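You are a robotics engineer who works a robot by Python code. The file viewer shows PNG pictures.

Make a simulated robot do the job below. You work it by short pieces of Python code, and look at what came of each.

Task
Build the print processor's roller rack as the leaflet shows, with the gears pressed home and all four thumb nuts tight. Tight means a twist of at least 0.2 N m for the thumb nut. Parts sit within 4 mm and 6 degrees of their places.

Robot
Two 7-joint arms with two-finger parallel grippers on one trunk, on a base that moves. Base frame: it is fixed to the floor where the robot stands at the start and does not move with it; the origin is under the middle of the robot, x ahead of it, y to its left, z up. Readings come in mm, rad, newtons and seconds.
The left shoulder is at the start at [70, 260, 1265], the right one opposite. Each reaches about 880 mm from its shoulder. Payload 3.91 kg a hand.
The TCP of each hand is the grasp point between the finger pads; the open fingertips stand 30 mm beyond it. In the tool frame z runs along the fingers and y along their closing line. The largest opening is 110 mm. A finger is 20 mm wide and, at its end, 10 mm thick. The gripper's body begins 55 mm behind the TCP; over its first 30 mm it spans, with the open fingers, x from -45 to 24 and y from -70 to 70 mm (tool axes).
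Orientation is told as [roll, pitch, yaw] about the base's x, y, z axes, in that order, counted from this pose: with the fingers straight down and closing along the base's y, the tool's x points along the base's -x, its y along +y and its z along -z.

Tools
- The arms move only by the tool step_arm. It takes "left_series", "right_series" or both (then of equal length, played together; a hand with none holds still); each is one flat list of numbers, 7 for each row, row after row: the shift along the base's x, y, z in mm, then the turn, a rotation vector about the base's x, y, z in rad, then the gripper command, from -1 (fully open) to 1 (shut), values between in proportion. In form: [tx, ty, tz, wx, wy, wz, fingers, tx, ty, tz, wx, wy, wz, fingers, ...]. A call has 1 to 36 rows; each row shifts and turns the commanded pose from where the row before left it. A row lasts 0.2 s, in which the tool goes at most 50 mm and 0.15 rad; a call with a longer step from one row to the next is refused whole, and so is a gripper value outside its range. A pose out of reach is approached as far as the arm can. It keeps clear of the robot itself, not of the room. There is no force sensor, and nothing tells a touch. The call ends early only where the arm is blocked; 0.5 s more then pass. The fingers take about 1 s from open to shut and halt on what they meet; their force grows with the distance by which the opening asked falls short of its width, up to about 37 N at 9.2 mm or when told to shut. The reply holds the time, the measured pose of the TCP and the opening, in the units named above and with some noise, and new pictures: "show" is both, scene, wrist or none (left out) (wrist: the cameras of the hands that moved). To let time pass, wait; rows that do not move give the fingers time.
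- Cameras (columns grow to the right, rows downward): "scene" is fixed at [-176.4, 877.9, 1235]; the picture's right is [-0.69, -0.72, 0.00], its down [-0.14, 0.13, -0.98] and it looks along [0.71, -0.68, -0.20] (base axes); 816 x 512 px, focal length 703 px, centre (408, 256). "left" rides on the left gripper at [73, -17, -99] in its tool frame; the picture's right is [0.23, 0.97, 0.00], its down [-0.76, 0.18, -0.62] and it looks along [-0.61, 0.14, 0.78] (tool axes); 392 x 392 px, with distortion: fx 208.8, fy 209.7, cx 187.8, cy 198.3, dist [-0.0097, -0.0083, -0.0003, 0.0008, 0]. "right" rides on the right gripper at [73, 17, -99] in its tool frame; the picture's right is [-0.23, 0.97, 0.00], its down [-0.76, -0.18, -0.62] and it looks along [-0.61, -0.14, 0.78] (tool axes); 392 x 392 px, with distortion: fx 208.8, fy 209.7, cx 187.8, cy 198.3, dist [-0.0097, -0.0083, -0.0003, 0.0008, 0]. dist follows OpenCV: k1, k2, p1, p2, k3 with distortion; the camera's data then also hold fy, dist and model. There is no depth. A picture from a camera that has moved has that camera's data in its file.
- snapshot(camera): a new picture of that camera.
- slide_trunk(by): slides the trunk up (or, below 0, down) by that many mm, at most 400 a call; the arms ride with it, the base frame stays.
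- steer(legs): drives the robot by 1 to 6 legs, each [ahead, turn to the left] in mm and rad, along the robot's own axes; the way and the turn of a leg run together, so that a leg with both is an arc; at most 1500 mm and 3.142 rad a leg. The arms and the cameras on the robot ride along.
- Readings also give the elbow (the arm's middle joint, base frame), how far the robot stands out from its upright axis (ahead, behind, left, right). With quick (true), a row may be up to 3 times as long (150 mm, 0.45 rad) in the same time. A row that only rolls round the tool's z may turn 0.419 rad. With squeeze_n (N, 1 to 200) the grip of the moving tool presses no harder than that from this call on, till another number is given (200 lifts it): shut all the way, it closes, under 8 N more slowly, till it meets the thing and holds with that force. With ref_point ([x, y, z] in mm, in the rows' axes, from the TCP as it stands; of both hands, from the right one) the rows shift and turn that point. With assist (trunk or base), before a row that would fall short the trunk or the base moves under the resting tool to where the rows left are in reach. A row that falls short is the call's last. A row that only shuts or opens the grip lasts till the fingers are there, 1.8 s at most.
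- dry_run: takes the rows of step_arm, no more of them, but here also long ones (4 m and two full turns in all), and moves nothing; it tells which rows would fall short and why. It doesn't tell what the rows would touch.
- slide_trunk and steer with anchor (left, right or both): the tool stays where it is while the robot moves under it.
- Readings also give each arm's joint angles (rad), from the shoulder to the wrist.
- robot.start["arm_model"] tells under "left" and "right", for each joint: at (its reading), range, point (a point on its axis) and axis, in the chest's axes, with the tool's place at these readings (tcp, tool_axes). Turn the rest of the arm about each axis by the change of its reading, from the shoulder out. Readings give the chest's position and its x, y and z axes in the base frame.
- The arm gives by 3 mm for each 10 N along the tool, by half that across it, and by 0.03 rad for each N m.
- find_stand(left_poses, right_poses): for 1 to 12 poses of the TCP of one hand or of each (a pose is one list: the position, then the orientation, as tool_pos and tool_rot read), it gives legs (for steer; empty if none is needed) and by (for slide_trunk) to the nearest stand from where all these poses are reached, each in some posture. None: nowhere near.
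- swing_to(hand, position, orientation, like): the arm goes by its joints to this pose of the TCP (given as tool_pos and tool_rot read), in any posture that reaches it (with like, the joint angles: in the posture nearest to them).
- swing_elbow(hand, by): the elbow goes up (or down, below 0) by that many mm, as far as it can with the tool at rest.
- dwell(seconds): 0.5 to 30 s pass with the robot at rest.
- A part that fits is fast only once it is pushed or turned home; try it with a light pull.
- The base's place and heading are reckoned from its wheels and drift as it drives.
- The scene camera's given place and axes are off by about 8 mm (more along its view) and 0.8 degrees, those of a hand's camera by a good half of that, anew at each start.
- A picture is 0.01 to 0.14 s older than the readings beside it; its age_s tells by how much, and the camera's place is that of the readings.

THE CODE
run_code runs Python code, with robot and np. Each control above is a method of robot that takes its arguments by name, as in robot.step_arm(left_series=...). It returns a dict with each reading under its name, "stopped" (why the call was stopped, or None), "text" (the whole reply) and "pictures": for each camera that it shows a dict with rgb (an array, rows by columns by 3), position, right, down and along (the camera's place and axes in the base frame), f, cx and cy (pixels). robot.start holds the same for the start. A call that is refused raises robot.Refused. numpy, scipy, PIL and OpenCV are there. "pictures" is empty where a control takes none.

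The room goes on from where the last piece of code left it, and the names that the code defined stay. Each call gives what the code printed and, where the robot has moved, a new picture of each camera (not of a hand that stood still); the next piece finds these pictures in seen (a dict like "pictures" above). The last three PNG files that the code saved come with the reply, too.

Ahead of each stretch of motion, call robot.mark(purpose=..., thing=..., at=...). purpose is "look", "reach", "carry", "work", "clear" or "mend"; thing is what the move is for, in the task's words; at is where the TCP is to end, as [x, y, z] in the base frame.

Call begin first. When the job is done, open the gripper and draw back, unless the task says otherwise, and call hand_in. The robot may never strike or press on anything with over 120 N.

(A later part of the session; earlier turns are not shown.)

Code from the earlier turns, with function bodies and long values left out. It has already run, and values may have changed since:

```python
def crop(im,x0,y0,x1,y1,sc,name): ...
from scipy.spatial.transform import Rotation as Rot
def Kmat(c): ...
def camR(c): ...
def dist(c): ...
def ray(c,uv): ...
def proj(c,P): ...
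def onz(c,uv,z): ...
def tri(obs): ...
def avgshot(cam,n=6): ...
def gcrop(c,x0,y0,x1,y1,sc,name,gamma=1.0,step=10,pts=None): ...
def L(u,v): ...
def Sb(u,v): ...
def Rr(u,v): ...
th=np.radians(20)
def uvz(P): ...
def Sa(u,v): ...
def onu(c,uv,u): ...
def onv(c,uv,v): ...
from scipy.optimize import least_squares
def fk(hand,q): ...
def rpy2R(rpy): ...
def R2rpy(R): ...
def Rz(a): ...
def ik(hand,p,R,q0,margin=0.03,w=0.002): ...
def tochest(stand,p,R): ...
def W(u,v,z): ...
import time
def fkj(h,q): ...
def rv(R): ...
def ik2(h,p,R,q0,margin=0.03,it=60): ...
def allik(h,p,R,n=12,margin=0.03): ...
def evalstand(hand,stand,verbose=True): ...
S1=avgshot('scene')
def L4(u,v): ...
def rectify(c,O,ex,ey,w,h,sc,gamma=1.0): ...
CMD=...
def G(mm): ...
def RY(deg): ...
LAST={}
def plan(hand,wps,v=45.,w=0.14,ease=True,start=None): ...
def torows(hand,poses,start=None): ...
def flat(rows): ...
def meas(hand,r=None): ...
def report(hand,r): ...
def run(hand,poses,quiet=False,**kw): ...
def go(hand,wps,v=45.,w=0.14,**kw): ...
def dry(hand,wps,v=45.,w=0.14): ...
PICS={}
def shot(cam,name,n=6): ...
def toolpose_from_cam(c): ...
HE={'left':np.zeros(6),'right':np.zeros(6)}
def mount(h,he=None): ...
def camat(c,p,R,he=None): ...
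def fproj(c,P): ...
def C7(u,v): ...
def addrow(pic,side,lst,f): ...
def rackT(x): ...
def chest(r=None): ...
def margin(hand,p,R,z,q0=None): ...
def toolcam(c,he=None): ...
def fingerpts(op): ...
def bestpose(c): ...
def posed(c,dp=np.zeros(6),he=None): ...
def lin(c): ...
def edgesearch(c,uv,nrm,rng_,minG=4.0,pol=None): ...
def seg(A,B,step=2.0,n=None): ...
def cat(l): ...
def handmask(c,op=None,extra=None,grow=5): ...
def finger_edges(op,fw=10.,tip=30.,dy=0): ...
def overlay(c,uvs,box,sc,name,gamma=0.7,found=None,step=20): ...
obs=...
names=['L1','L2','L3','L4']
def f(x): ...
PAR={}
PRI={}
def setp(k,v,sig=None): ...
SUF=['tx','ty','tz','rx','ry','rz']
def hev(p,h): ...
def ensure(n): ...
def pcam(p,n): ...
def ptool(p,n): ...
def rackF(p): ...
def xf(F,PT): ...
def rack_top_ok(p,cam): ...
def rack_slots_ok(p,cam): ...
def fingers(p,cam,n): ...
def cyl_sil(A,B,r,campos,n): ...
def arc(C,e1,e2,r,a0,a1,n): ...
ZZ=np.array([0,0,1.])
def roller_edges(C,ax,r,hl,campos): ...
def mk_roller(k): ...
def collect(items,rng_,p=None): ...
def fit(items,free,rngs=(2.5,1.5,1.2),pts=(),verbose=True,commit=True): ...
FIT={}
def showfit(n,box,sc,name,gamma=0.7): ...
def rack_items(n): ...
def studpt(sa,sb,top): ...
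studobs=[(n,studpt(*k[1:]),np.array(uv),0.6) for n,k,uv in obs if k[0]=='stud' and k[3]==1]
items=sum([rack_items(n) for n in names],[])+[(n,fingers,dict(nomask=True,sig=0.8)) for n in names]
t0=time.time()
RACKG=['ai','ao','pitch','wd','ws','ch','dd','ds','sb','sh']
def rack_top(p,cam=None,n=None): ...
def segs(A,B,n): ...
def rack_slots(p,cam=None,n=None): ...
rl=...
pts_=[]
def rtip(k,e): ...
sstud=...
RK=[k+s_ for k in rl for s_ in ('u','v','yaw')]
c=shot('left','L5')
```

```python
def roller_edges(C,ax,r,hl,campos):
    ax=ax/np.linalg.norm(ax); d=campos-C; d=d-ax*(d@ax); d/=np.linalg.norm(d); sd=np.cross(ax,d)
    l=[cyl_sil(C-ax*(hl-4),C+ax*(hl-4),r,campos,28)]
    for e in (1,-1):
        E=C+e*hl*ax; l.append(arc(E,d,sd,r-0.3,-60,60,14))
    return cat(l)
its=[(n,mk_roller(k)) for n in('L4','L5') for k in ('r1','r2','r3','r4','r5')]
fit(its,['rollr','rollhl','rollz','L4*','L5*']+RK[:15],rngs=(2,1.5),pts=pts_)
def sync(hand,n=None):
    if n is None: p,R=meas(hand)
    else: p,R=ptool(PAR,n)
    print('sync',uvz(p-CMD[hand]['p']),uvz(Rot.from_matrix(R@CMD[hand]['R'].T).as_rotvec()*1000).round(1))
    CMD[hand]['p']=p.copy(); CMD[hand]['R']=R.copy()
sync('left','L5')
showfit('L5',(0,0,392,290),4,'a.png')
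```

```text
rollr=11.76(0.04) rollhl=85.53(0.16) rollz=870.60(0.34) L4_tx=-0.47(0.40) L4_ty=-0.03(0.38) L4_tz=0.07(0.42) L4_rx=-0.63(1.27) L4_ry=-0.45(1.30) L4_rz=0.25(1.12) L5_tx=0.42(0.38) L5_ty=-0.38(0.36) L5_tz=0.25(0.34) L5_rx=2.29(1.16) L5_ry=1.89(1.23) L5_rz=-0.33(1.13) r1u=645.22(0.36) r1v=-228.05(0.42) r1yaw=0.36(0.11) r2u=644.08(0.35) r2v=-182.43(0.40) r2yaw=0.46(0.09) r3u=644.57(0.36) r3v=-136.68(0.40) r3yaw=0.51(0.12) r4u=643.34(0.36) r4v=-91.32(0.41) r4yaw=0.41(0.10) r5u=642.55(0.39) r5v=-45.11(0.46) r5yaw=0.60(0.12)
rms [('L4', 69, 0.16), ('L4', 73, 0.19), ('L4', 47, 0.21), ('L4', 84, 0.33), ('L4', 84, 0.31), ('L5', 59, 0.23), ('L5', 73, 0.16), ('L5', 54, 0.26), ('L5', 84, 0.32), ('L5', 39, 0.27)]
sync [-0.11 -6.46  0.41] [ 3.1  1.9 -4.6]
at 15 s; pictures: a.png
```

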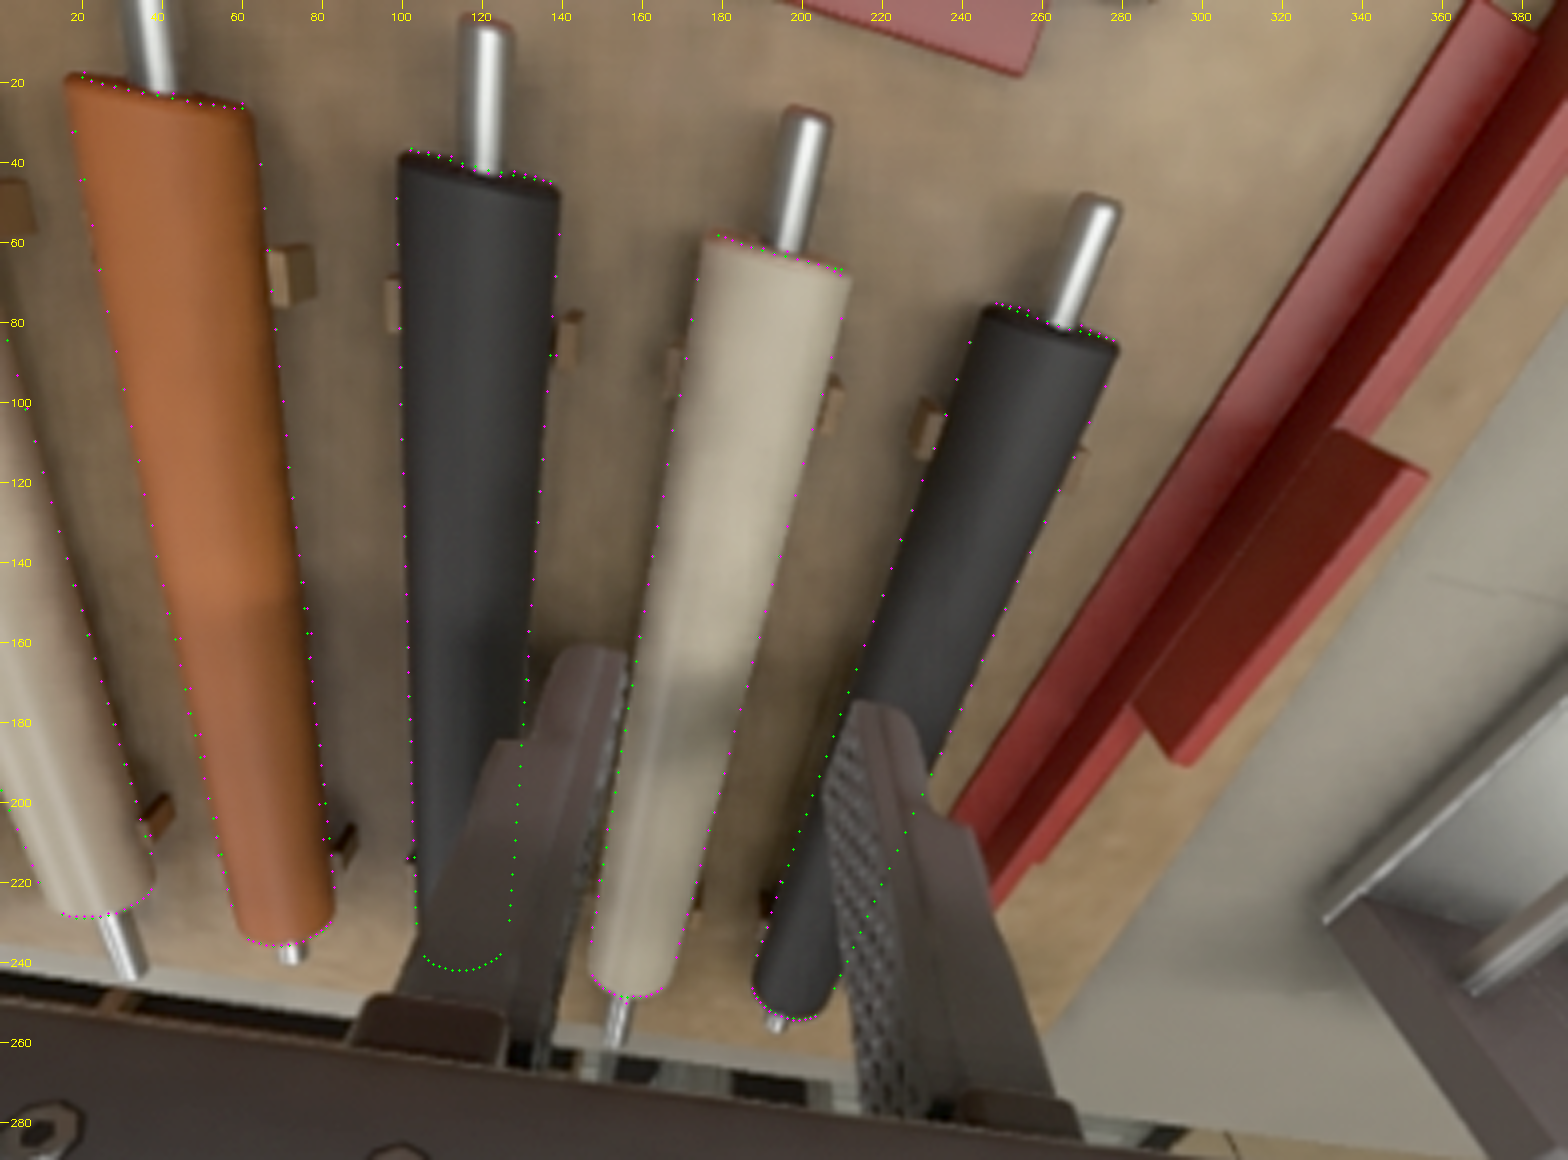

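```python
CMD['left']['R']=Rz(-0.004)@RY(-179.6)
go('left',[(W(664.3,-182.4,915),RY(-179.55),G(37)),(W(664.3,-182.4,893),None,None),(None,None,1.0)],v=25)
c=shot('left','L6'); print(uvz(bestpose(c)[0]))
fit([('L6',mk_roller(k)) for k in ('r1','r3','r4')],['L6*'],rngs=(4,2,1.5))
print(uvz(ptool(PAR,'L6')[0]))
for k,v,sg in [('hx',-20,3),('hy',0,0.5),('hz',22,2),('hyaw',0,5),('hpit',0,10)]: setp(k,v,sg)
def held_roller(p,cam,n):
    t,R=ptool(p,n); return roller_edges(t+R@np.array([p['hx'],p['hy'],p['hz']]),R@np.array([1,p['hyaw']/1000,p['hpit']/1000]),p['rollr'],p['rollhl'],cam['position'])
fit([('L6',held_roller)],['hx','hy','hz','hyaw','hpit'],rngs=(4,2,1.5))
showfit('L6',(0,0,392,290),4,'a.png')
```

```text
left t=17.6 at [ 665.06 -182.58  893.  ] err [ 0.76 -0.18  0.  ] rot-err(mrad) [2. 1. 1.] open 23.2 q [ 1.81  1.41 -2.35  2.3  -1.12 -0.33 -0.11] chestz 1264.3 stopped None
[ 664.56 -182.2   892.99]
L6_tx=0.23(0.07) L6_ty=-0.84(0.08) L6_tz=0.24(0.10) L6_rx=-0.27(1.32) L6_ry=0.55(1.23) L6_rz=-0.84(0.76)
rms [('L6', 31, 0.13), ('L6', 45, 0.25), ('L6', 46, 0.5)]
[ 664.49 -183.07  893.24]
hx=-19.55(0.17) hy=-0.18(0.18) hz=20.24(0.77) hyaw=0.50(2.37) hpit=-4.30(8.45)
rms [('L6', 38, 0.18)]
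at 18 s; pictures: scene, left, a.png
```

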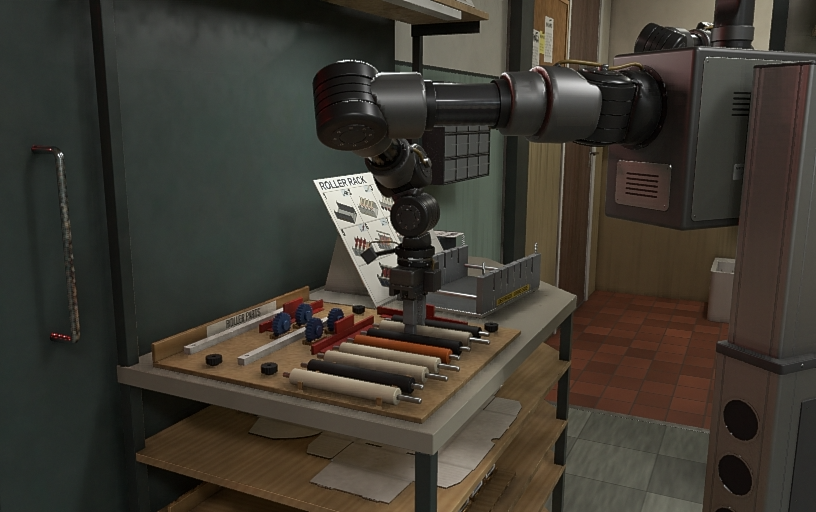

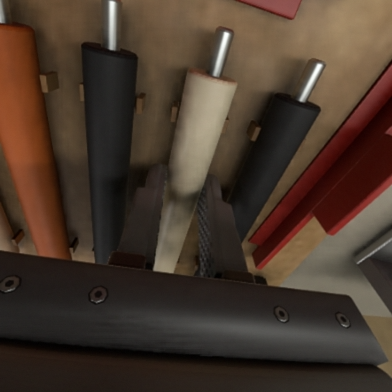

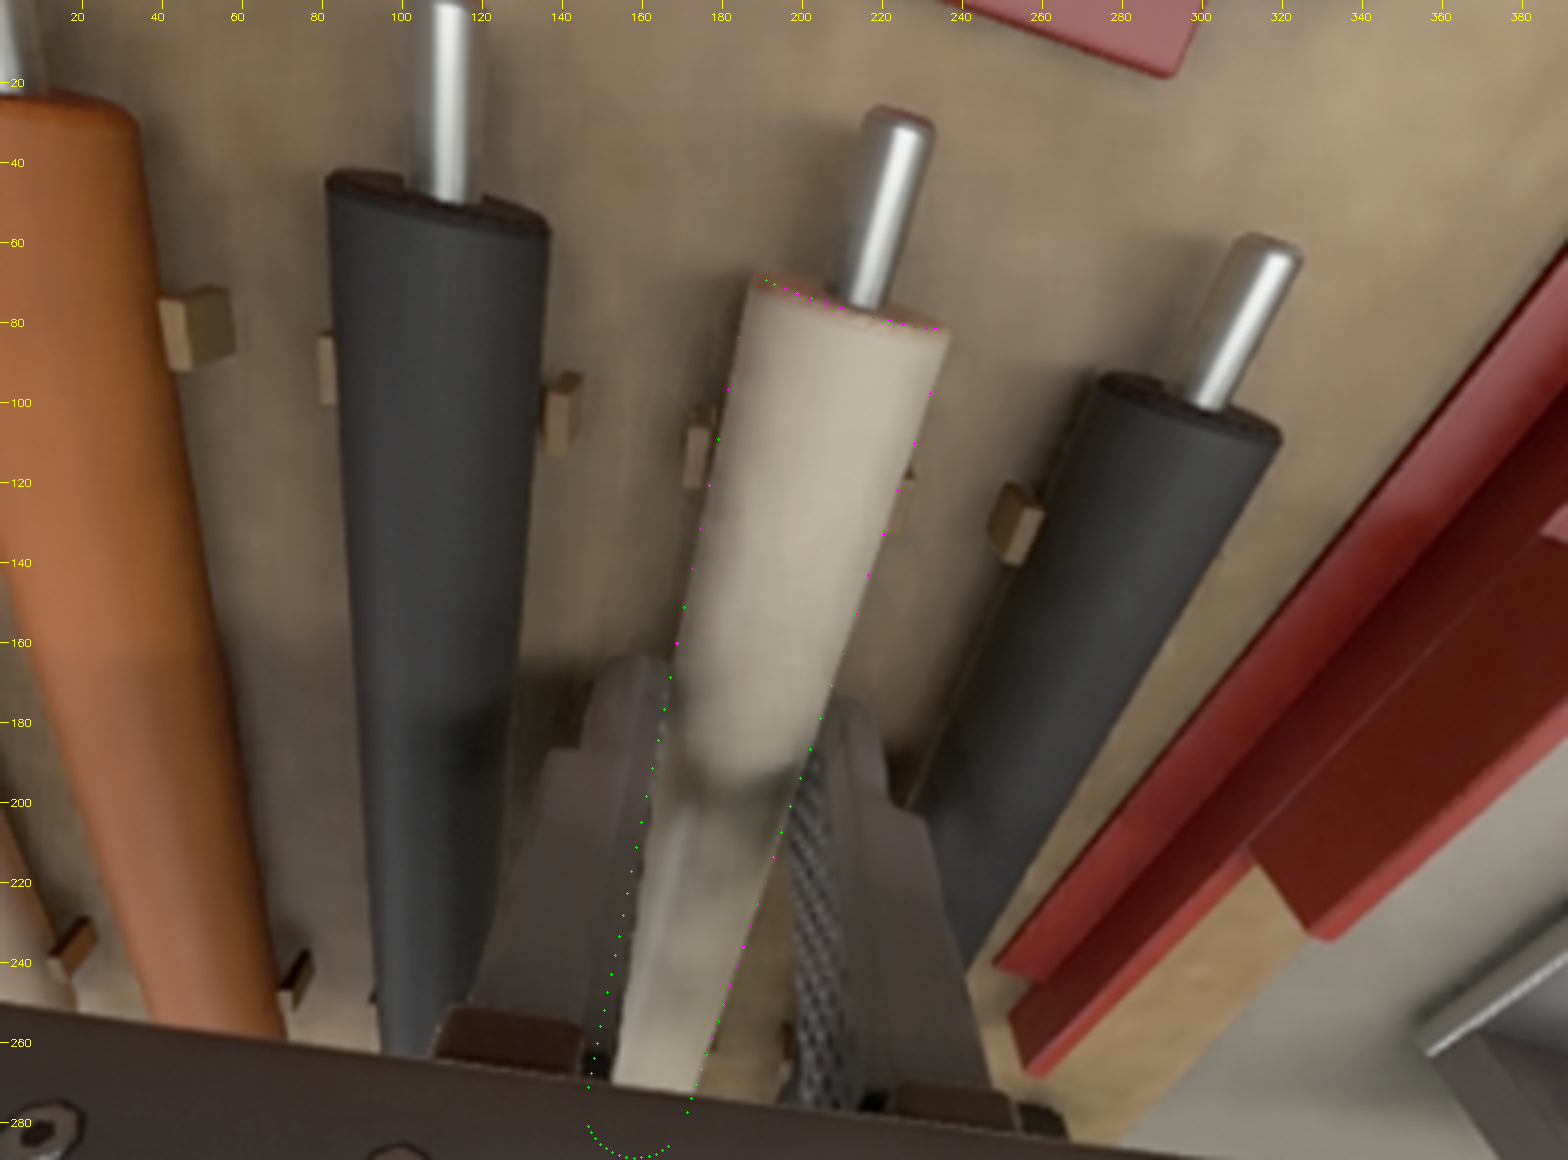

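```python
def RK_(a,b,z): O,R=rackF(PAR); return O+R@np.array([a,b,z],float)
def slotb(i): return (1.5-i)*PAR['pitch']
RYAW=lambda d=0: RY(-180+PAR['ryaw']+d)
robot.mark(purpose='carry',thing='first cream roller',at=list(RK_(20,slotb(0),-11)))
r=robot.slide_trunk(by=95); LAST['r']=r
for h in CMD: CMD[h]['p']=CMD[h]['p']+[0,0,95]
report('left',r); report('right',r)
go('left',[(W(675,-240,1008),RY(-181),None),(RK_(20,slotb(0)+5,71),RYAW(),None),(RK_(20,slotb(0),38),None,None)],v=45)
c=shot('left','L7'); print(uvz(bestpose(c)[0]))
for k,v,sg in [('hx',-20,3),('hy',0,0.5),('hz',22.5,0.5),('hyaw',0,5),('hpit',0,5)]: setp(k,v,sg)
fit([('L7',held_roller)],['hx','hy','hz','hyaw','hpit'],rngs=(4,2,1.5))
def cylpts(A,B,r):
    ax=(B-A)/np.linalg.norm(B-A); e1=np.cross(ax,[0.01,0.02,1.] if abs(ax[2])<0.9 else [1,0,0]); e1/=np.linalg.norm(e1); e2=np.cross(ax,e1)
    return np.vstack([arc(E,e1,e2,r,0,360,16)[0] for E in (A,B)])
def rollermask(c):
    x,z=PAR['hx'],PAR['hz']
    c['mask']=handmask(c,extra=[cylpts(np.array([x-85,0,z]),np.array([x+85,0,z]),12),cylpts(np.array([x+85,0,z]),np.array([x+103,0,z]),4)])
rollermask(c)
fit(rack_items('L7'),['L7*'],rngs=(4,2,1.5))
print(uvz(ptool(PAR,'L7')[0]-CMD['left']['p']))
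showfit('L7',(0,0,392,290),4,'a.png')
```

```text
left t=19.4 at [ 665.51 -182.52  988.4 ] err [ 1.21 -0.12  0.4 ] rot-err(mrad) [ 2.  1. -0.] open 23.2 q [ 1.81  1.41 -2.35  2.3  -1.12 -0.32 -0.11] chestz 1359.6 stopped None
right t=19.4 at [ 379.57 -697.38 1226.1 ] err [ 0.61  0.2  -2.1 ] rot-err(mrad) [-0.  3.  0.] open 110.2 q [ 1.96  0.34 -1.49  2.33 -1.46  0.41 -2.68] chestz 1359.6 stopped None
left t=21.4 at [ 724.84 -439.09  974.2 ] err [ 1.28 -1.97 -1.21] rot-err(mrad) [-1. -2.  3.] open 23.2 q [ 1.56  0.67 -2.04  1.8  -1.11 -0.12  0.09] chestz 1367.3 stopped None
[ 724.47 -440.03  974.62]
hx=-19.84(0.12) hy=0.21(0.14) hz=22.22(0.45) hyaw=-0.78(2.03) hpit=-1.22(4.75)
rms [('L7', 42, 0.21)]
L7_tx=-0.09(0.09) L7_ty=-1.84(0.12) L7_tz=0.06(0.24) L7_rx=0.03(1.28) L7_ry=0.64(1.27) L7_rz=-1.21(0.80)
rms [('L7', 70, 0.44), ('L7', 33, 0.46)]
[ 0.19 -4.61 -0.74]
at 21 s; pictures: scene, right, left, a.png
```

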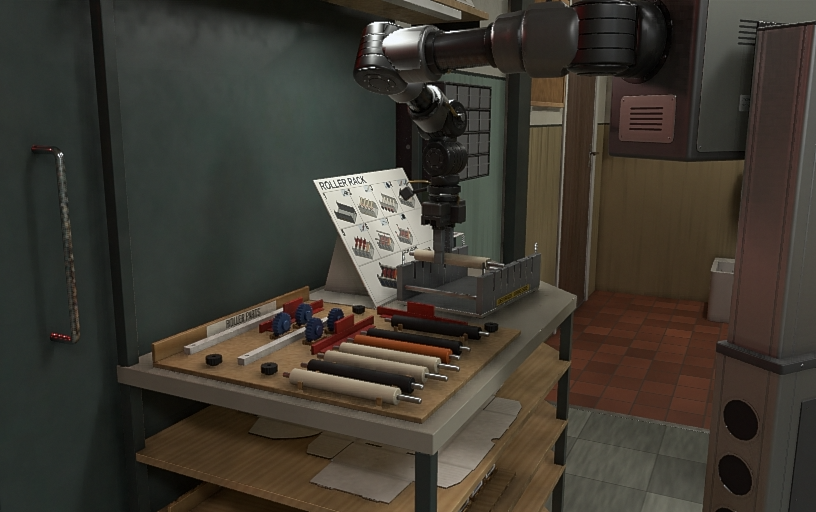

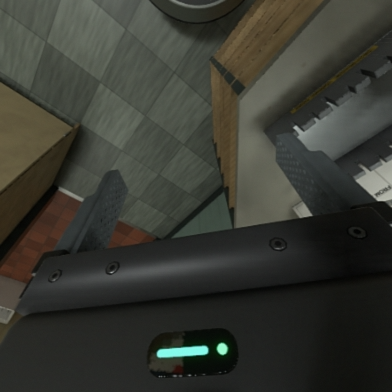

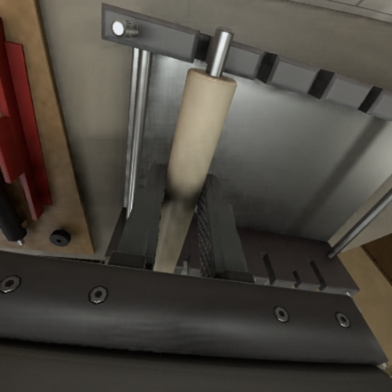

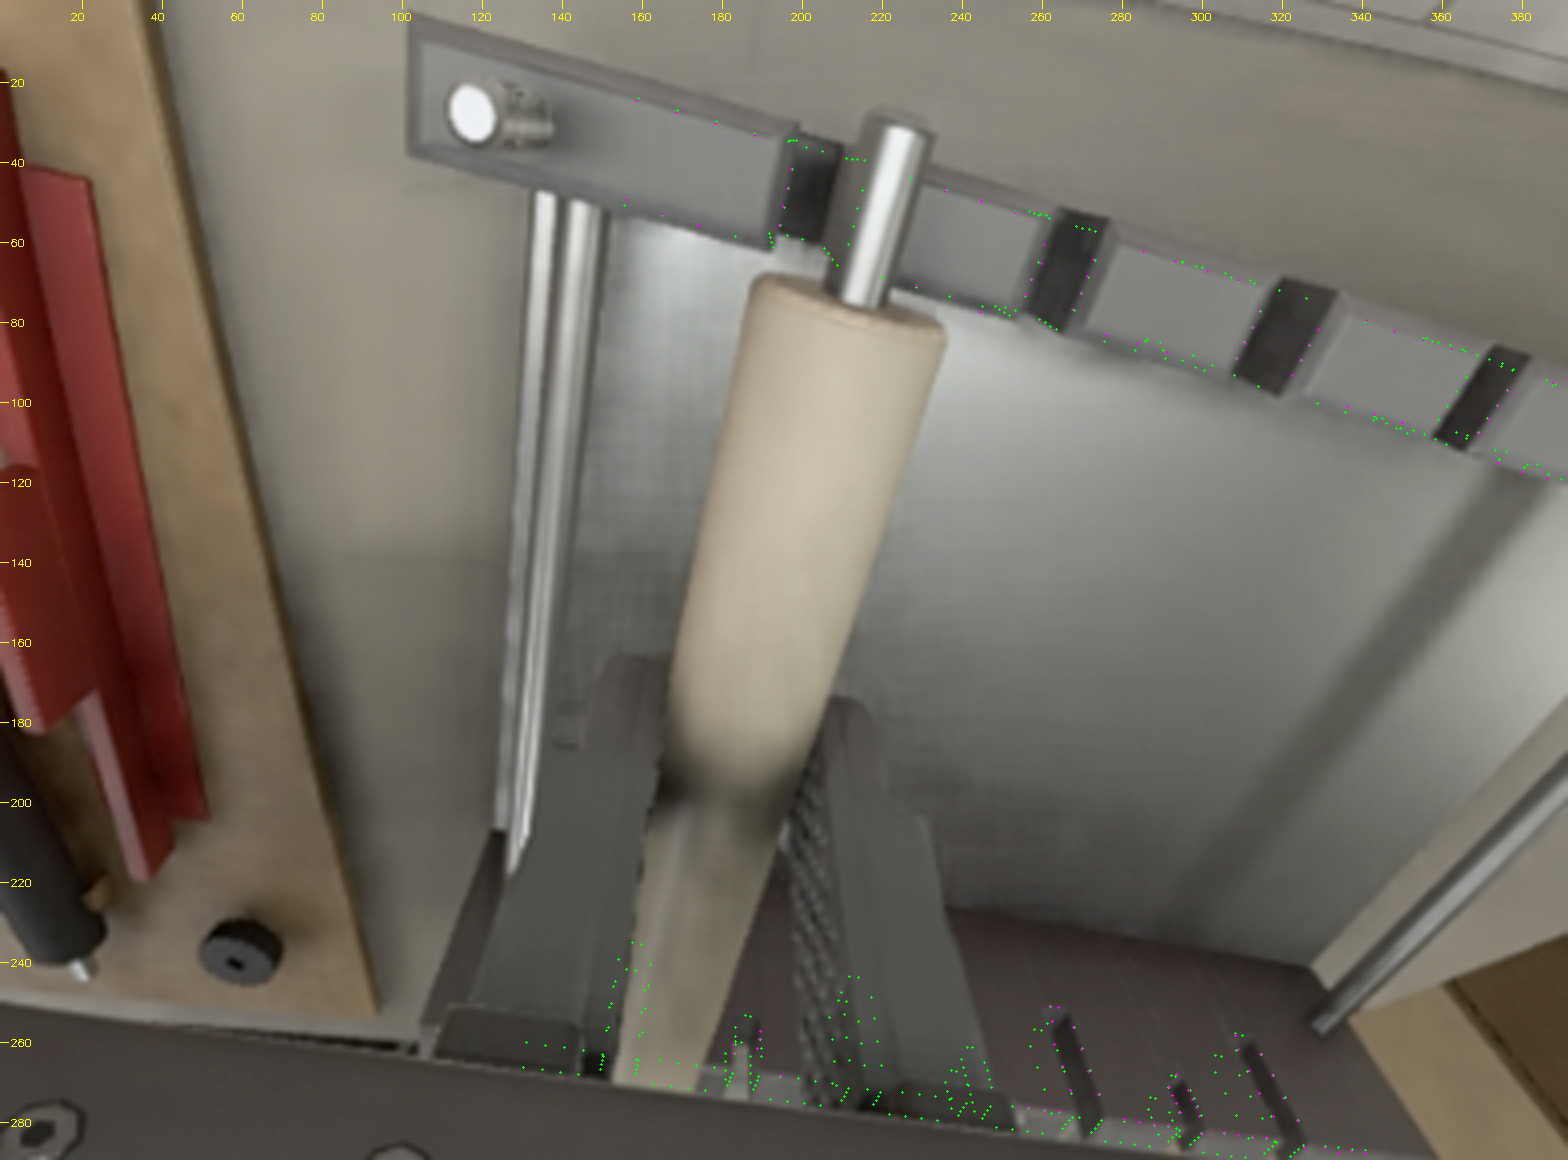

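```python
def rack_top(p,cam,n=None):
    pt=p['pitch']; ch=p['ch']
    bs=[(3-i)*pt/2 for i in range(7)]; ws=[p['wd'] if i%2==0 else p['ws'] for i in range(7)]
    lim=[p['hl']-24]+[x for b,w in zip(bs,ws) for x in (b+w/2+3,b-w/2-3)]+[-p['hl']+24]
    A=[];B=[];N=[]
    for sd in (1,-1):
        for j in range(8):
            for a,e in ((p['ai'],-1),(p['ao'],1)): A.append([sd*a,lim[2*j],0]);B.append([sd*a,lim[2*j+1],0]);N.append([sd*e,0,0])
        for b,w in zip(bs,ws):
            for e in (1,-1): A.append([sd*(p['ai']+2),b+e*w/2,0]);B.append([sd*(p['ao']-2),b+e*w/2,0]);N.append([0,-e,0])
        for e in (1,-1): A.append([sd*(p['ai']+2),e*p['hl'],0]);B.append([sd*(p['ao']-2),e*p['hl'],0]);N.append([0,e,0])
    P,T=segs(A,B,5); N=np.repeat(np.array(N,float),5,0)
    O,R=rackF(PAR); d=(cam['position']-O)@R-P; t=(d*N).sum(1)/d[:,2]
    k=np.clip((-t-0.8)/0.4,0,1)+0.5*np.clip((t-0.5)/0.7,0,1)
    P=P-N*(ch*k)[:,None]-ZZ*(ch*(1-k))[:,None]
    return xf(rackF(p),(P,T))
def rack_items(n): return [(n,rack_top,dict(minG=3)),(n,rack_slots,dict(ok=rack_slots_ok,minG=3,sig=1.0))]
PAR['ai']=87;PAR['ao']=101;PAR['hl']=147;PAR['ch']=1.6; PRI['hl']=(147,3)
studobs.append(('L7',studpt(1,1,1),np.array(L4(472,112)),0.5))
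names=['L1','L2','L3','L4','L7']
def allfit(names,extra_items=(),extra_free=(),rngs=(2.2,1.5),pts=()):
    items=sum([rack_items(n) for n in names],[])+[(n,fingers,dict(nomask=True,sig=0.8)) for n in ('L1','L2','L3','L4')]+list(extra_items)
    nn=sorted(set([it[0] for it in items]))
    return fit(items,['left*','ru','rv','rz','ryaw','fw','fdy','hl']+RACKG+list(extra_free)+[n+'*' for n in nn],pts=studobs+list(pts),rngs=rngs)
t0=time.time()
allfit(names,[(n,mk_roller(k)) for n in('L4','L5','L6') for k in ('r1','r3','r4')]+[(n,mk_roller('r2')) for n in('L4','L5')],['rollr','rollhl','rollz']+RK[:12]); print(time.time()-t0)
showfit('L7',(90,0,392,130),5,'a.png'); showfit('L3',(0,0,392,250),4,'b.png')
```

```text
left_tx=4.30(0.24) left_ty=2.64(0.22) left_tz=10.15(0.34) left_rx=-3.54(1.04) left_ry=8.54(1.17) left_rz=-0.74(1.36) ru=693.32(0.35) rv=-532.73(0.37) rz=936.69(0.64) ryaw=-5.98(0.09) fw=9.75(0.09) fdy=0.31(0.12) hl=147.99(0.37) ai=87.70(0.20) ao=101.56(0.23) pitch=65.77(0.15) wd=9.02(0.10) ws=6.96(0.11) ch=0.62(0.25) dd=37.35(0.64) ds=16.73(0.92) sb=135.11(0.35) sh=25.18(0.45) rollr=11.77(0.08) rollhl=85.80(0.51) rollz=870.34(1.15) r1u=645.07(0.70) r1v=-227.50(0.47) r1yaw=0.26(0.12) r2u=643.85(0.72) r2v=-181.80(0.36) r2yaw=0.34(0.11) r3u=644.58(0.74) r3v=-135.92(0.44) r3yaw=0.34(0.12) r4u=643.30(0.76) r4v=-90.54(0.64) r4yaw=0.32(0.11) L1_tx=-0.46(0.46) L1_ty=-0.14(0.45) L1_tz=0.10(0.45) L1_rx=-0.02(1.30) L1_ry=0.69(1.33) L1_rz=-0.51(1.09) L2_tx=0.55(0.37) L2_ty=0.64(0.37) L2_tz=-0.20(0.35) L2_rx=0.97(1.29) L2_ry=-1.40(1.25) L2_rz=-1.55(0.93) L3_tx=0.33(0.37) L3_ty=0.95(0.37) L3_tz=-0.12(0.31) L3_rx=0.29(1.20) L3_ry=0.30(1.19) L3_rz=2.39(0.90) L4_tx=-0.61(0.36) L4_ty=0.13(0.38) L4_tz=0.24(0.47) L4_rx=0.34(1.23) L4_ry=-0.44(1.35) L4_rz=-0.27(1.00) L5_tx=0.18(0.33) L5_ty=0.24(0.35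) L5_tz=-0.01(0.36) L5_rx=0.51(1.27) L5_ry=0.96(1.28) L5_rz=-0.18(1.02) L6_tx=0.07(0.34) L6_ty=-0.27(0.35) L6_tz=-0.01(0.50) L6_rx=-0.33(1.39) L6_ry=0.40(1.33) L6_rz=-0.26(1.08) L7_tx=0.14(0.32) L7_ty=-1.37(0.34) L7_tz=0.04(0.36) L7_rx=0.26(1.29) L7_ry=0.49(1.26) L7_rz=-0.67(0.96)
rms [('L1', 177, 0.89), ('L2', 282, 0.34), ('L2', 53, 0.25), ('L3', 283, 0.35), ('L3', 63, 0.51), ('L4', 62, 0.34), ('L4', 23, 0.29), ('L7', 100, 0.28), ('L7', 33, 0.32), ('L1', 64, 0.19), ('L2', 63, 0.23), ('L3', 48, 0.28), ('L4', 64, 0.39), ('L4', 67, 0.17), ('L4', 52, 0.29), ('L4', 84, 0.39), ('L5', 59, 0.22), ('L5', 54, 0.32), ('L5', 84, 0.31), ('L6', 31, 0.14), ('L6', 46, 0.2), ('L6', 46, 0.52), ('L4', 75, 0.19), ('L5', 73, 0.19)]
10.570501804351807
at 21 s; pictures: a.png, b.png
```

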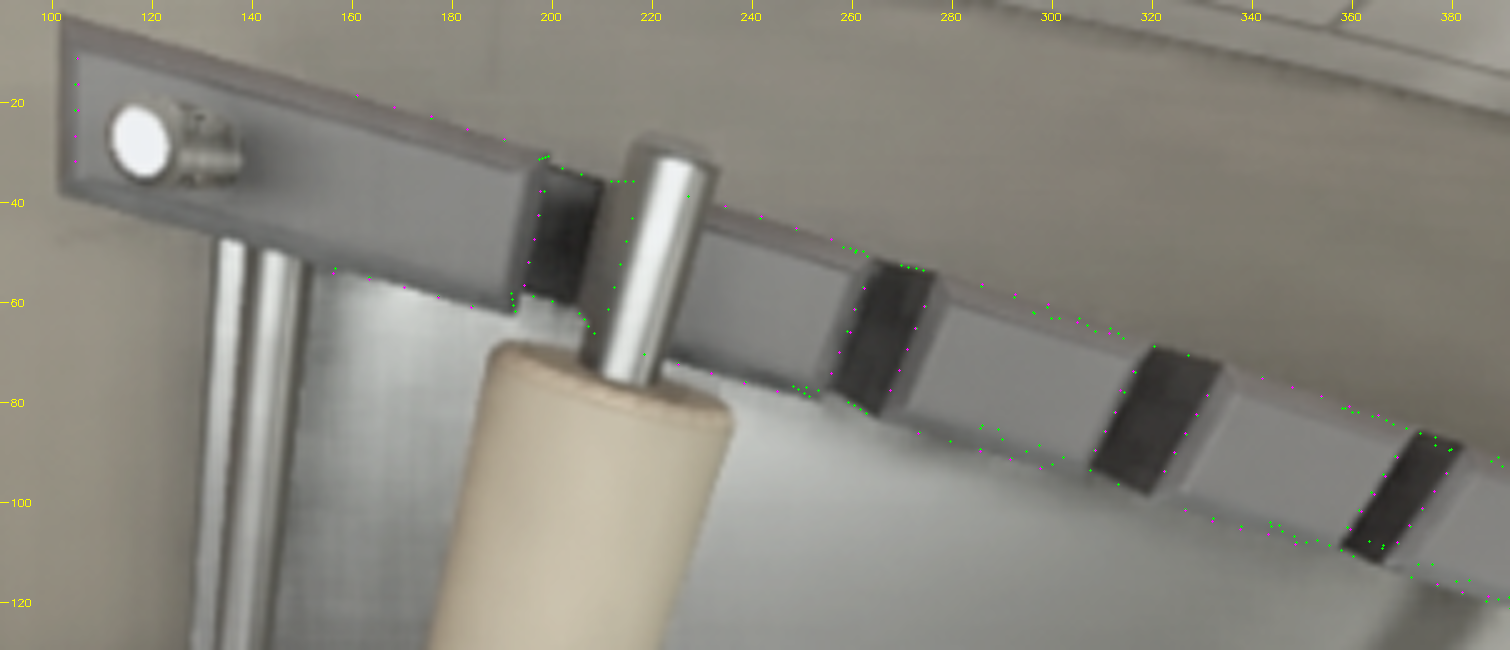

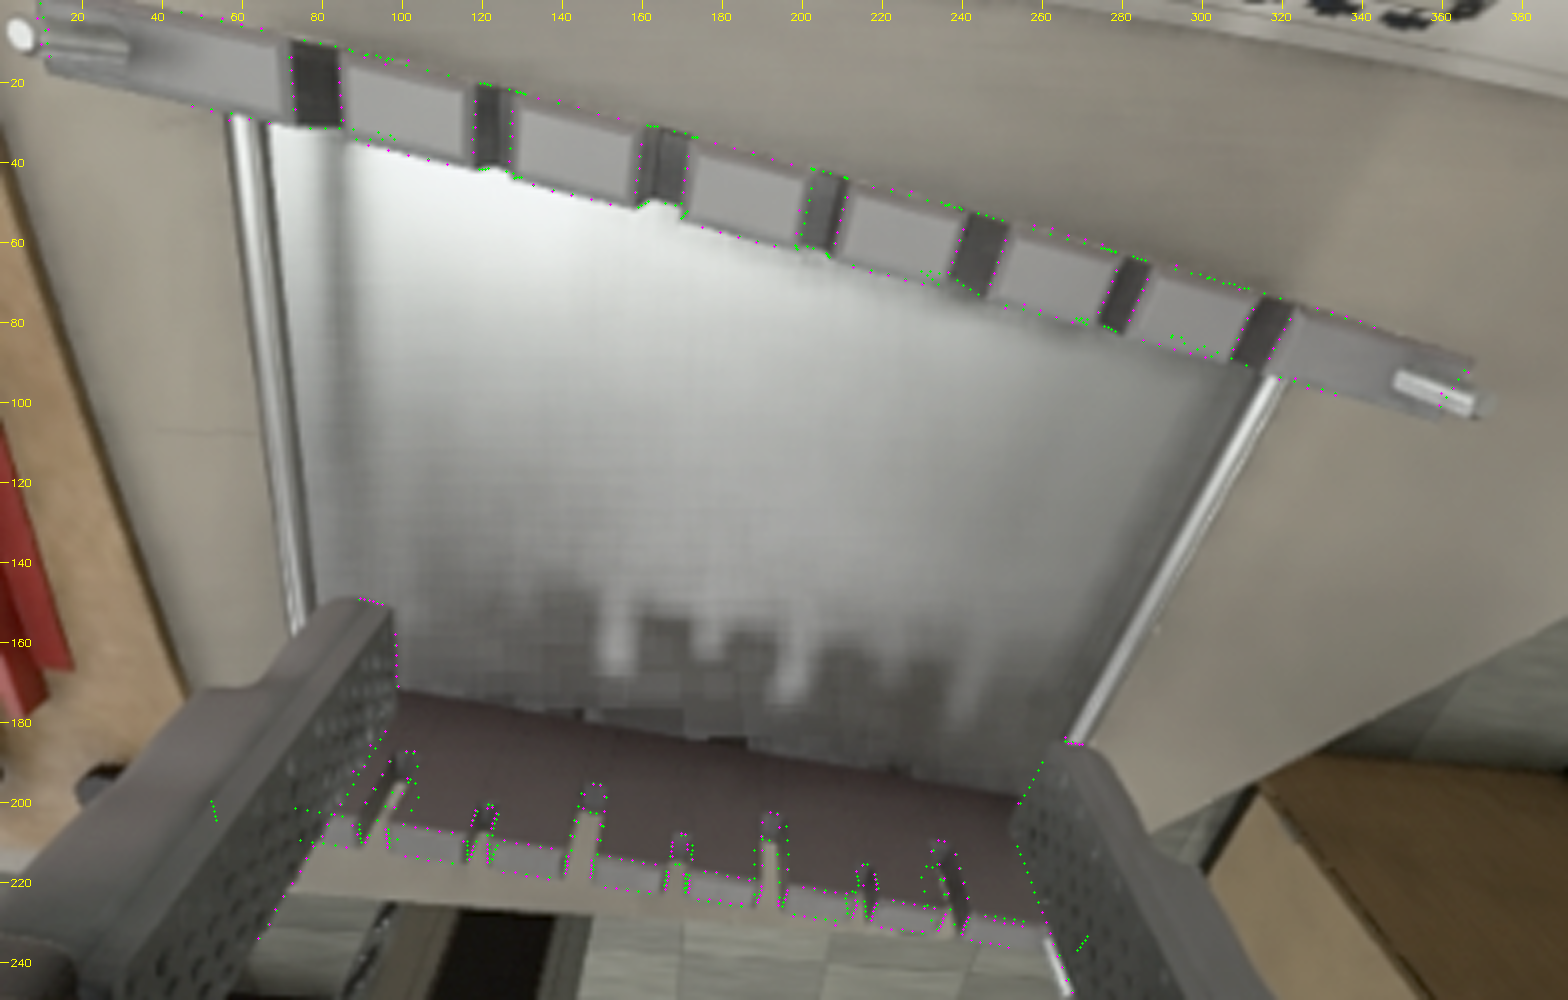

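```python
PAR['hl']=150
def report(hand,r):
    p,R=meas(hand,r); c=CMD[hand]
    e=uvz(p-c['p']); er=Rot.from_matrix(R@c['R'].T).as_rotvec()
    print(f"{hand} t={r['clock']} at {uvz(p)} err {e} rot-err(mrad) {uvz(er*1000).round(0)} open {r[hand+'_opening']} q {np.array(r[hand+'_joint angles'])} chestz {r['chest position'][2]} stopped {r['stopped']}")
    for ln in r['text'].split('\n'):
        if 'short' in ln or 'block' in ln: print('!!',ln)
def inrack(P): O,R=rackF(PAR); return (np.asarray(P)-O)@R
def heldinfo(n):
    t,R=ptool(PAR,n); C=t+R@np.array([PAR['hx'],PAR['hy'],PAR['hz']]); ax=R@np.array([1,PAR['hyaw']/1000,PAR['hpit']/1000])
    print('roller centre in rack',inrack(C),'far',inrack(C+95*ax),'near',inrack(C-95*ax)); return C,ax
fit([('L7',held_roller)],['hx','hy','hz','hyaw','hpit'],rngs=(2,1.5))
C,ax=heldinfo('L7'); print(slotb(0))
def aim(hand,n,C,ax,Ct,axt,tilt=False):
    """commanded pose that brings held point C/axis ax (as at picture n, at the present command) to Ct/axt"""
    t,R=ptool(PAR,n); cm=PICS[n]['cmd']
    dy=np.arctan2(np.cross(ax,axt)[2],ax[:2]@axt[:2]); dR=Rz(dy)
    if tilt:
        a1=dR@ax; dR=Rot.from_rotvec(np.cross(a1/np.linalg.norm(a1),axt/np.linalg.norm(axt))).as_matrix()@dR
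    t1=Ct-dR@(C-t)
    return cm['p']+(t1-t),dR@cm['R']
p1,R1_=aim('left','L7',C,ax,RK_(0,slotb(0),4),rackF(PAR)[1][:,0])
print(uvz(p1-CMD['left']['p']))
go('left',[(p1+[0,0,8],R1_,None),(p1,None,None)],v=10)
c=shot('left','L8'); rollermask(c)
fit([('L8',held_roller)],['hx','hy','hz','hyaw','hpit'],rngs=(2,1.5))
fit(rack_items('L8'),['L8*'],rngs=(4,2,1.5)); C,ax=heldinfo('L8')
showfit('L8',(90,0,392,290),4,'a.png')
gcrop(avgshot('scene'),385,215,545,320,8,'b.png',0.7,10)
```

```text
hx=-20.00(3.00) hy=0.00(0.50) hz=22.50(0.50) hyaw=-0.00(5.00) hpit=0.00(5.00)
rms []
roller centre in rack [ 1.14 94.   15.44] far [96.14 94.27 15.55] near [-93.85  93.73  15.32]
98.6601904823456
[ -0.66   4.7  -11.44]
left t=22.9 at [ 724.24 -434.3   962.8 ] err [ 1.34 -1.87 -1.18] rot-err(mrad) [ 1. -2.  6.] open 23.2 q [ 1.53  0.68 -2.04  1.79 -1.09 -0.14  0.07] chestz 1367.3 stopped None
hx=-20.00(3.00) hy=0.00(0.50) hz=22.50(0.50) hyaw=-0.00(5.00) hpit=0.00(5.00)
rms []
L8_tx=-0.72(0.06) L8_ty=0.09(0.11) L8_tz=0.14(0.19) L8_rx=0.62(1.38) L8_ry=-0.08(1.43) L8_rz=-0.98(0.78)
rms [('L8', 70, 0.35), ('L8', 19, 0.45)]
roller centre in rack [ -0.54 100.65   4.23] far [ 94.46 100.96   4.39] near [-95.54 100.34   4.06]
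at 23 s; pictures: scene, left, a.png, b.png
```

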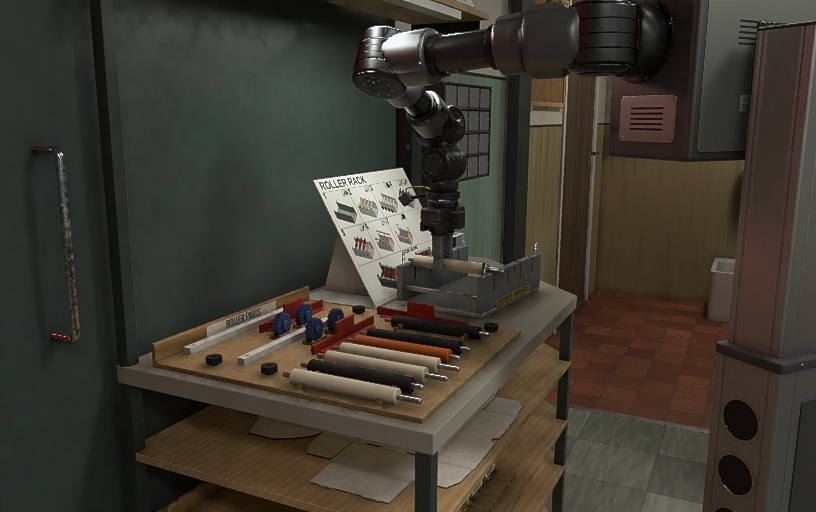

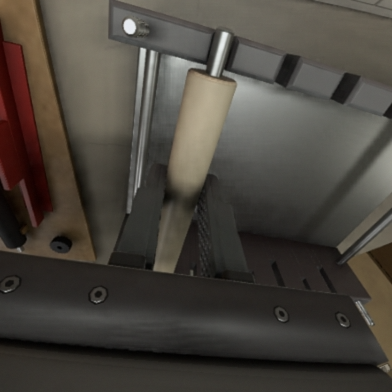

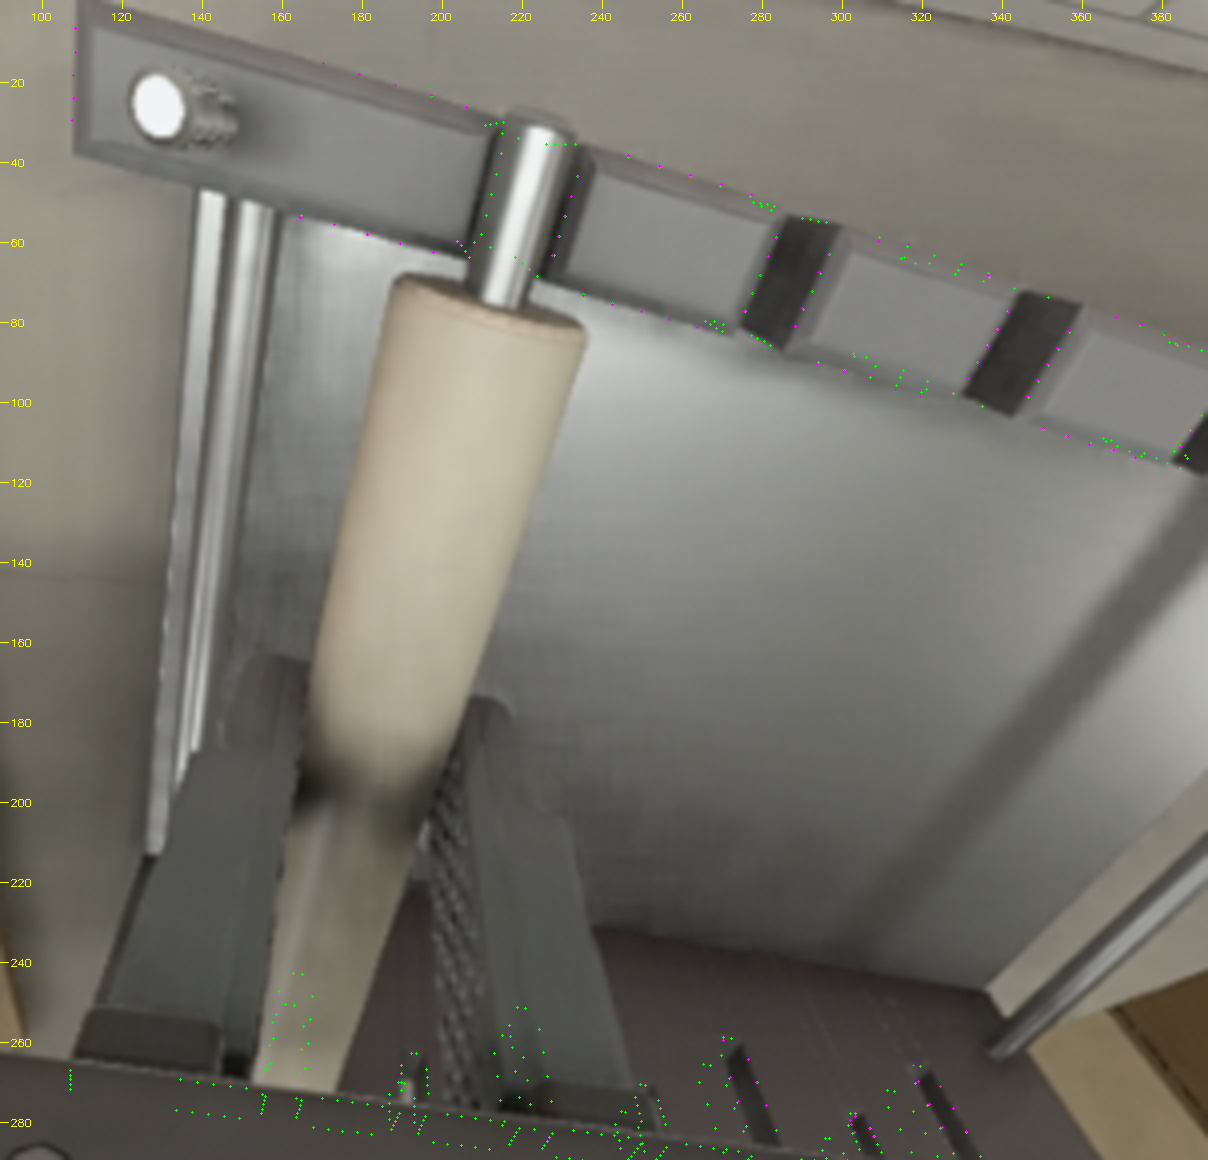

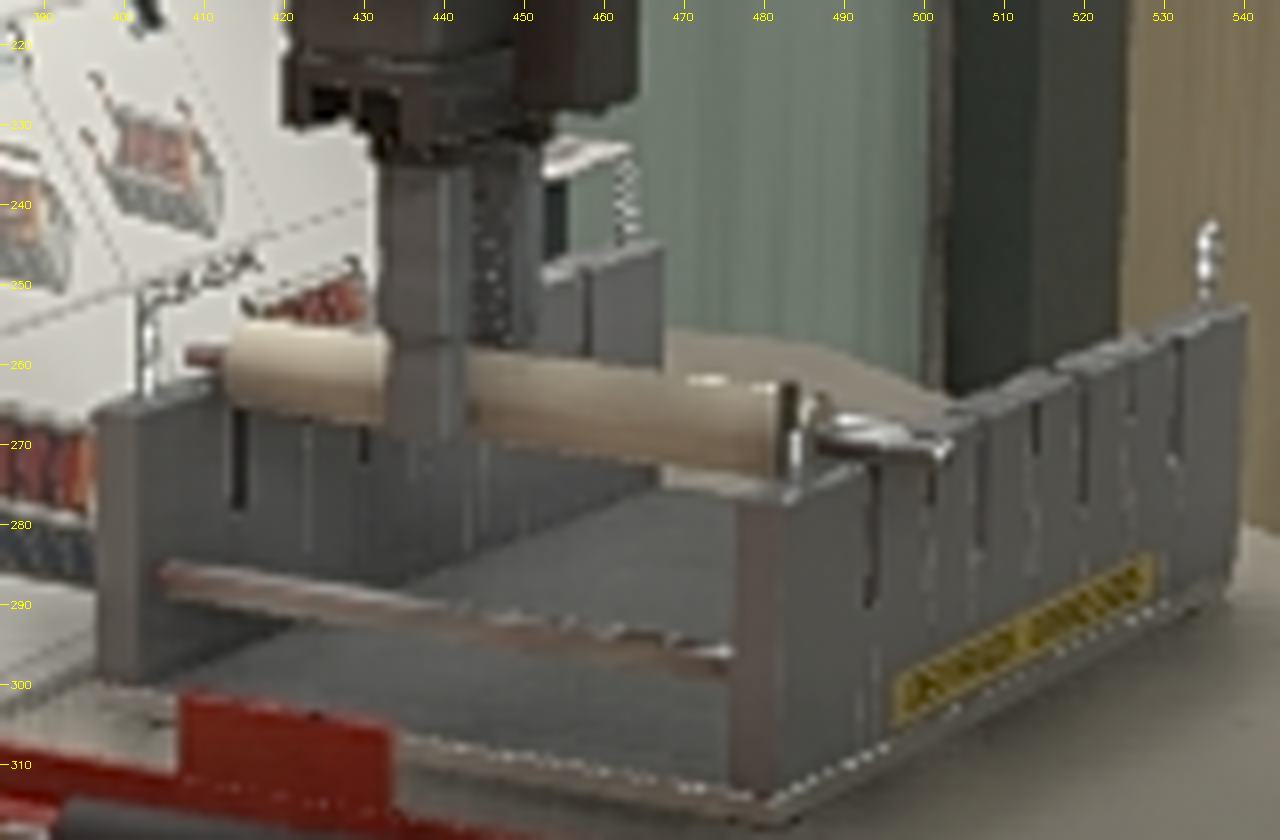

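```python
r=robot.dwell(seconds=0.5); LAST['r']=r; report('left',r)
c=shot('left','L9'); rollermask(c)
def held_item(n,fn=None):
    return (n,fn or held_roller,dict(mask=handmask(PICS[n],grow=3)))
def collect(items,rng_,p=None):
    p=p or PAR; out=[]
    for it in items:
        n,fn=it[:2]; o=it[2] if len(it)>2 else {}
        if PICS[n]['cam']!='scene': ensure(n)
        cam=pcam(p,n); P,T=fn(p,cam,n); uv=fproj(cam,P); t=fproj(cam,P+0.2*T)-uv; t/=np.linalg.norm(t,axis=1)[:,None]+1e-12; nr=np.c_[-t[:,1],t[:,0]]
        front=(P-cam['position'])@cam['along']>0.45*np.linalg.norm(P-cam['position'],axis=1)
        uv=np.clip(uv,-50,2000)
        fd,ok,g=edgesearch(PICS[n],uv,nr,rng_,o.get('minG',4),o.get('pol')); ok&=front
        if not o.get('nomask'):
            m=o.get('mask'); m=PICS[n].get('mask') if m is None else m; m=handmask(PICS[n]) if m is None else m
            H,Wd=m.shape; ok&=~m[np.clip(uv[:,1].round().astype(int),0,H-1),np.clip(uv[:,0].round().astype(int),0,Wd-1)]
        if 'ok' in o: ok&=o['ok'](p,cam)
        out.append(dict(n=n,fn=fn,idx=np.where(ok)[0],fd=fd[ok],nr=nr[ok],sig=o.get('sig',0.6),uv=uv[ok],all=uv))
    return out
fit([held_item('L9')],['hx','hy','hz','hyaw','hpit'],rngs=(2,1.5))
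fit(rack_items('L9'),['L9*'],rngs=(4,2,1.5))
for n in ('L7','L8','L9'):
    heldinfo(n); print('   cam',uvz(toolpose_from_cam(PICS[n])[0]),'meas',uvz(PICS[n]['meas'][0]),'vis',uvz(ptool(PAR,n)[0]),'cmd',uvz(PICS[n]['cmd']['p']),PICS[n]['age_s'])
```

```text
left t=23.4 at [ 724.4  -434.14  962.9 ] err [ 1.5  -1.72 -1.08] rot-err(mrad) [ 1. -2.  6.] open 23.2 q [ 1.53  0.68 -2.04  1.79 -1.09 -0.14  0.07] chestz 1367.3 stopped None
hx=-19.97(0.12) hy=0.27(0.14) hz=22.26(0.45) hyaw=0.83(2.02) hpit=-1.32(4.76)
rms [('L9', 42, 0.2)]
L9_tx=-0.09(0.06) L9_ty=0.62(0.10) L9_tz=0.21(0.19) L9_rx=0.74(1.36) L9_ry=-0.14(1.39) L9_rz=-0.59(0.77)
rms [('L9', 69, 0.27), ('L9', 24, 0.4)]
roller centre in rack [ 1.18 93.73 15.67] far [96.18 93.92 15.91] near [-93.82  93.54  15.43]
   cam [ 724.1  -440.98  975.04] meas [ 724.84 -439.09  974.2 ] vis [ 724.12 -441.37  974.65] cmd [ 723.56 -437.12  975.41] 0.128
roller centre in rack [ -0.5  100.38   4.46] far [ 94.5  100.62   4.75] near [-95.5  100.15   4.17]
   cam [ 723.3  -435.57  963.83] meas [ 724.24 -434.3   962.8 ] vis [ 723.13 -434.61  963.46] cmd [ 722.9  -432.42  963.98] 0.129
roller centre in rack [  0.36 100.95   4.62] far [ 95.35 101.23   4.93] near [-94.64 100.66   4.31]
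   cam [ 723.42 -435.34  963.92] meas [ 724.4  -434.14  962.9 ] vis [ 724.04 -434.12  963.62] cmd [ 722.9  -432.42  963.98] 0.106
at 23 s; pictures: scene
```

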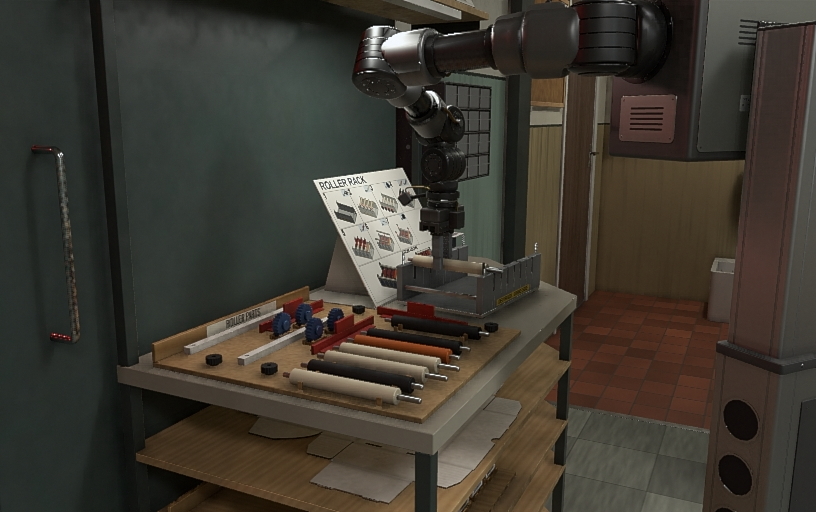

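```python
for n in ('L2','L3','L4','L5','L7','L8'):
    for k in SUF[:3]: PRI[n+'_'+k]=(0,1.2)
HOLD=(None,None,None)
C,ax=heldinfo('L9')
p1,R1_=aim('left','L9',C,ax,RK_(0,slotb(0),3),rackF(PAR)[1][:,0])
go('left',[(p1,R1_,None),(p1-[0,0,8],None,None,8),(p1-[0,0,30],None,None,12),(p1-[0,0,36],None,None,6),HOLD])
c=shot('left','L10'); rollermask(c)
fit([held_item('L10')],['hx','hy','hz','hyaw','hpit'],rngs=(2,1.5))
fit(rack_items('L10'),['L10*'],rngs=(4,2,1.5)); C,ax=heldinfo('L10')
showfit('L10',(0,0,392,290),4,'a.png')
gcrop(avgshot('scene'),385,215,545,320,8,'b.png',0.7,10)
```

```text
roller centre in rack [  0.36 100.95   4.62] far [ 95.35 101.23   4.93] near [-94.64 100.66   4.31]
left t=24.8 at [ 724.96 -435.52  926.1 ] err [ 2.66 -0.8  -0.25] rot-err(mrad) [ 1. -2.  9.] open 23.2 q [ 1.45  0.66 -2.05  1.71 -1.03 -0.17  0.02] chestz 1367.4 stopped None
hx=-19.17(0.14) hy=0.20(0.13) hz=22.21(0.45) hyaw=-0.77(2.01) hpit=-0.79(4.81)
rms [('L10', 39, 0.38)]
L10_tx=-0.68(0.04) L10_ty=-0.23(0.10) L10_tz=0.12(0.16) L10_rx=0.73(1.46) L10_ry=0.05(1.47) L10_rz=-0.57(1.04)
rms [('L10', 47, 0.52)]
roller centre in rack [  1.02  99.19 -33.17] far [ 96.02  99.57 -33.02] near [-93.98  98.82 -33.32]
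at 25 s; pictures: scene, left, a.png, b.png
```

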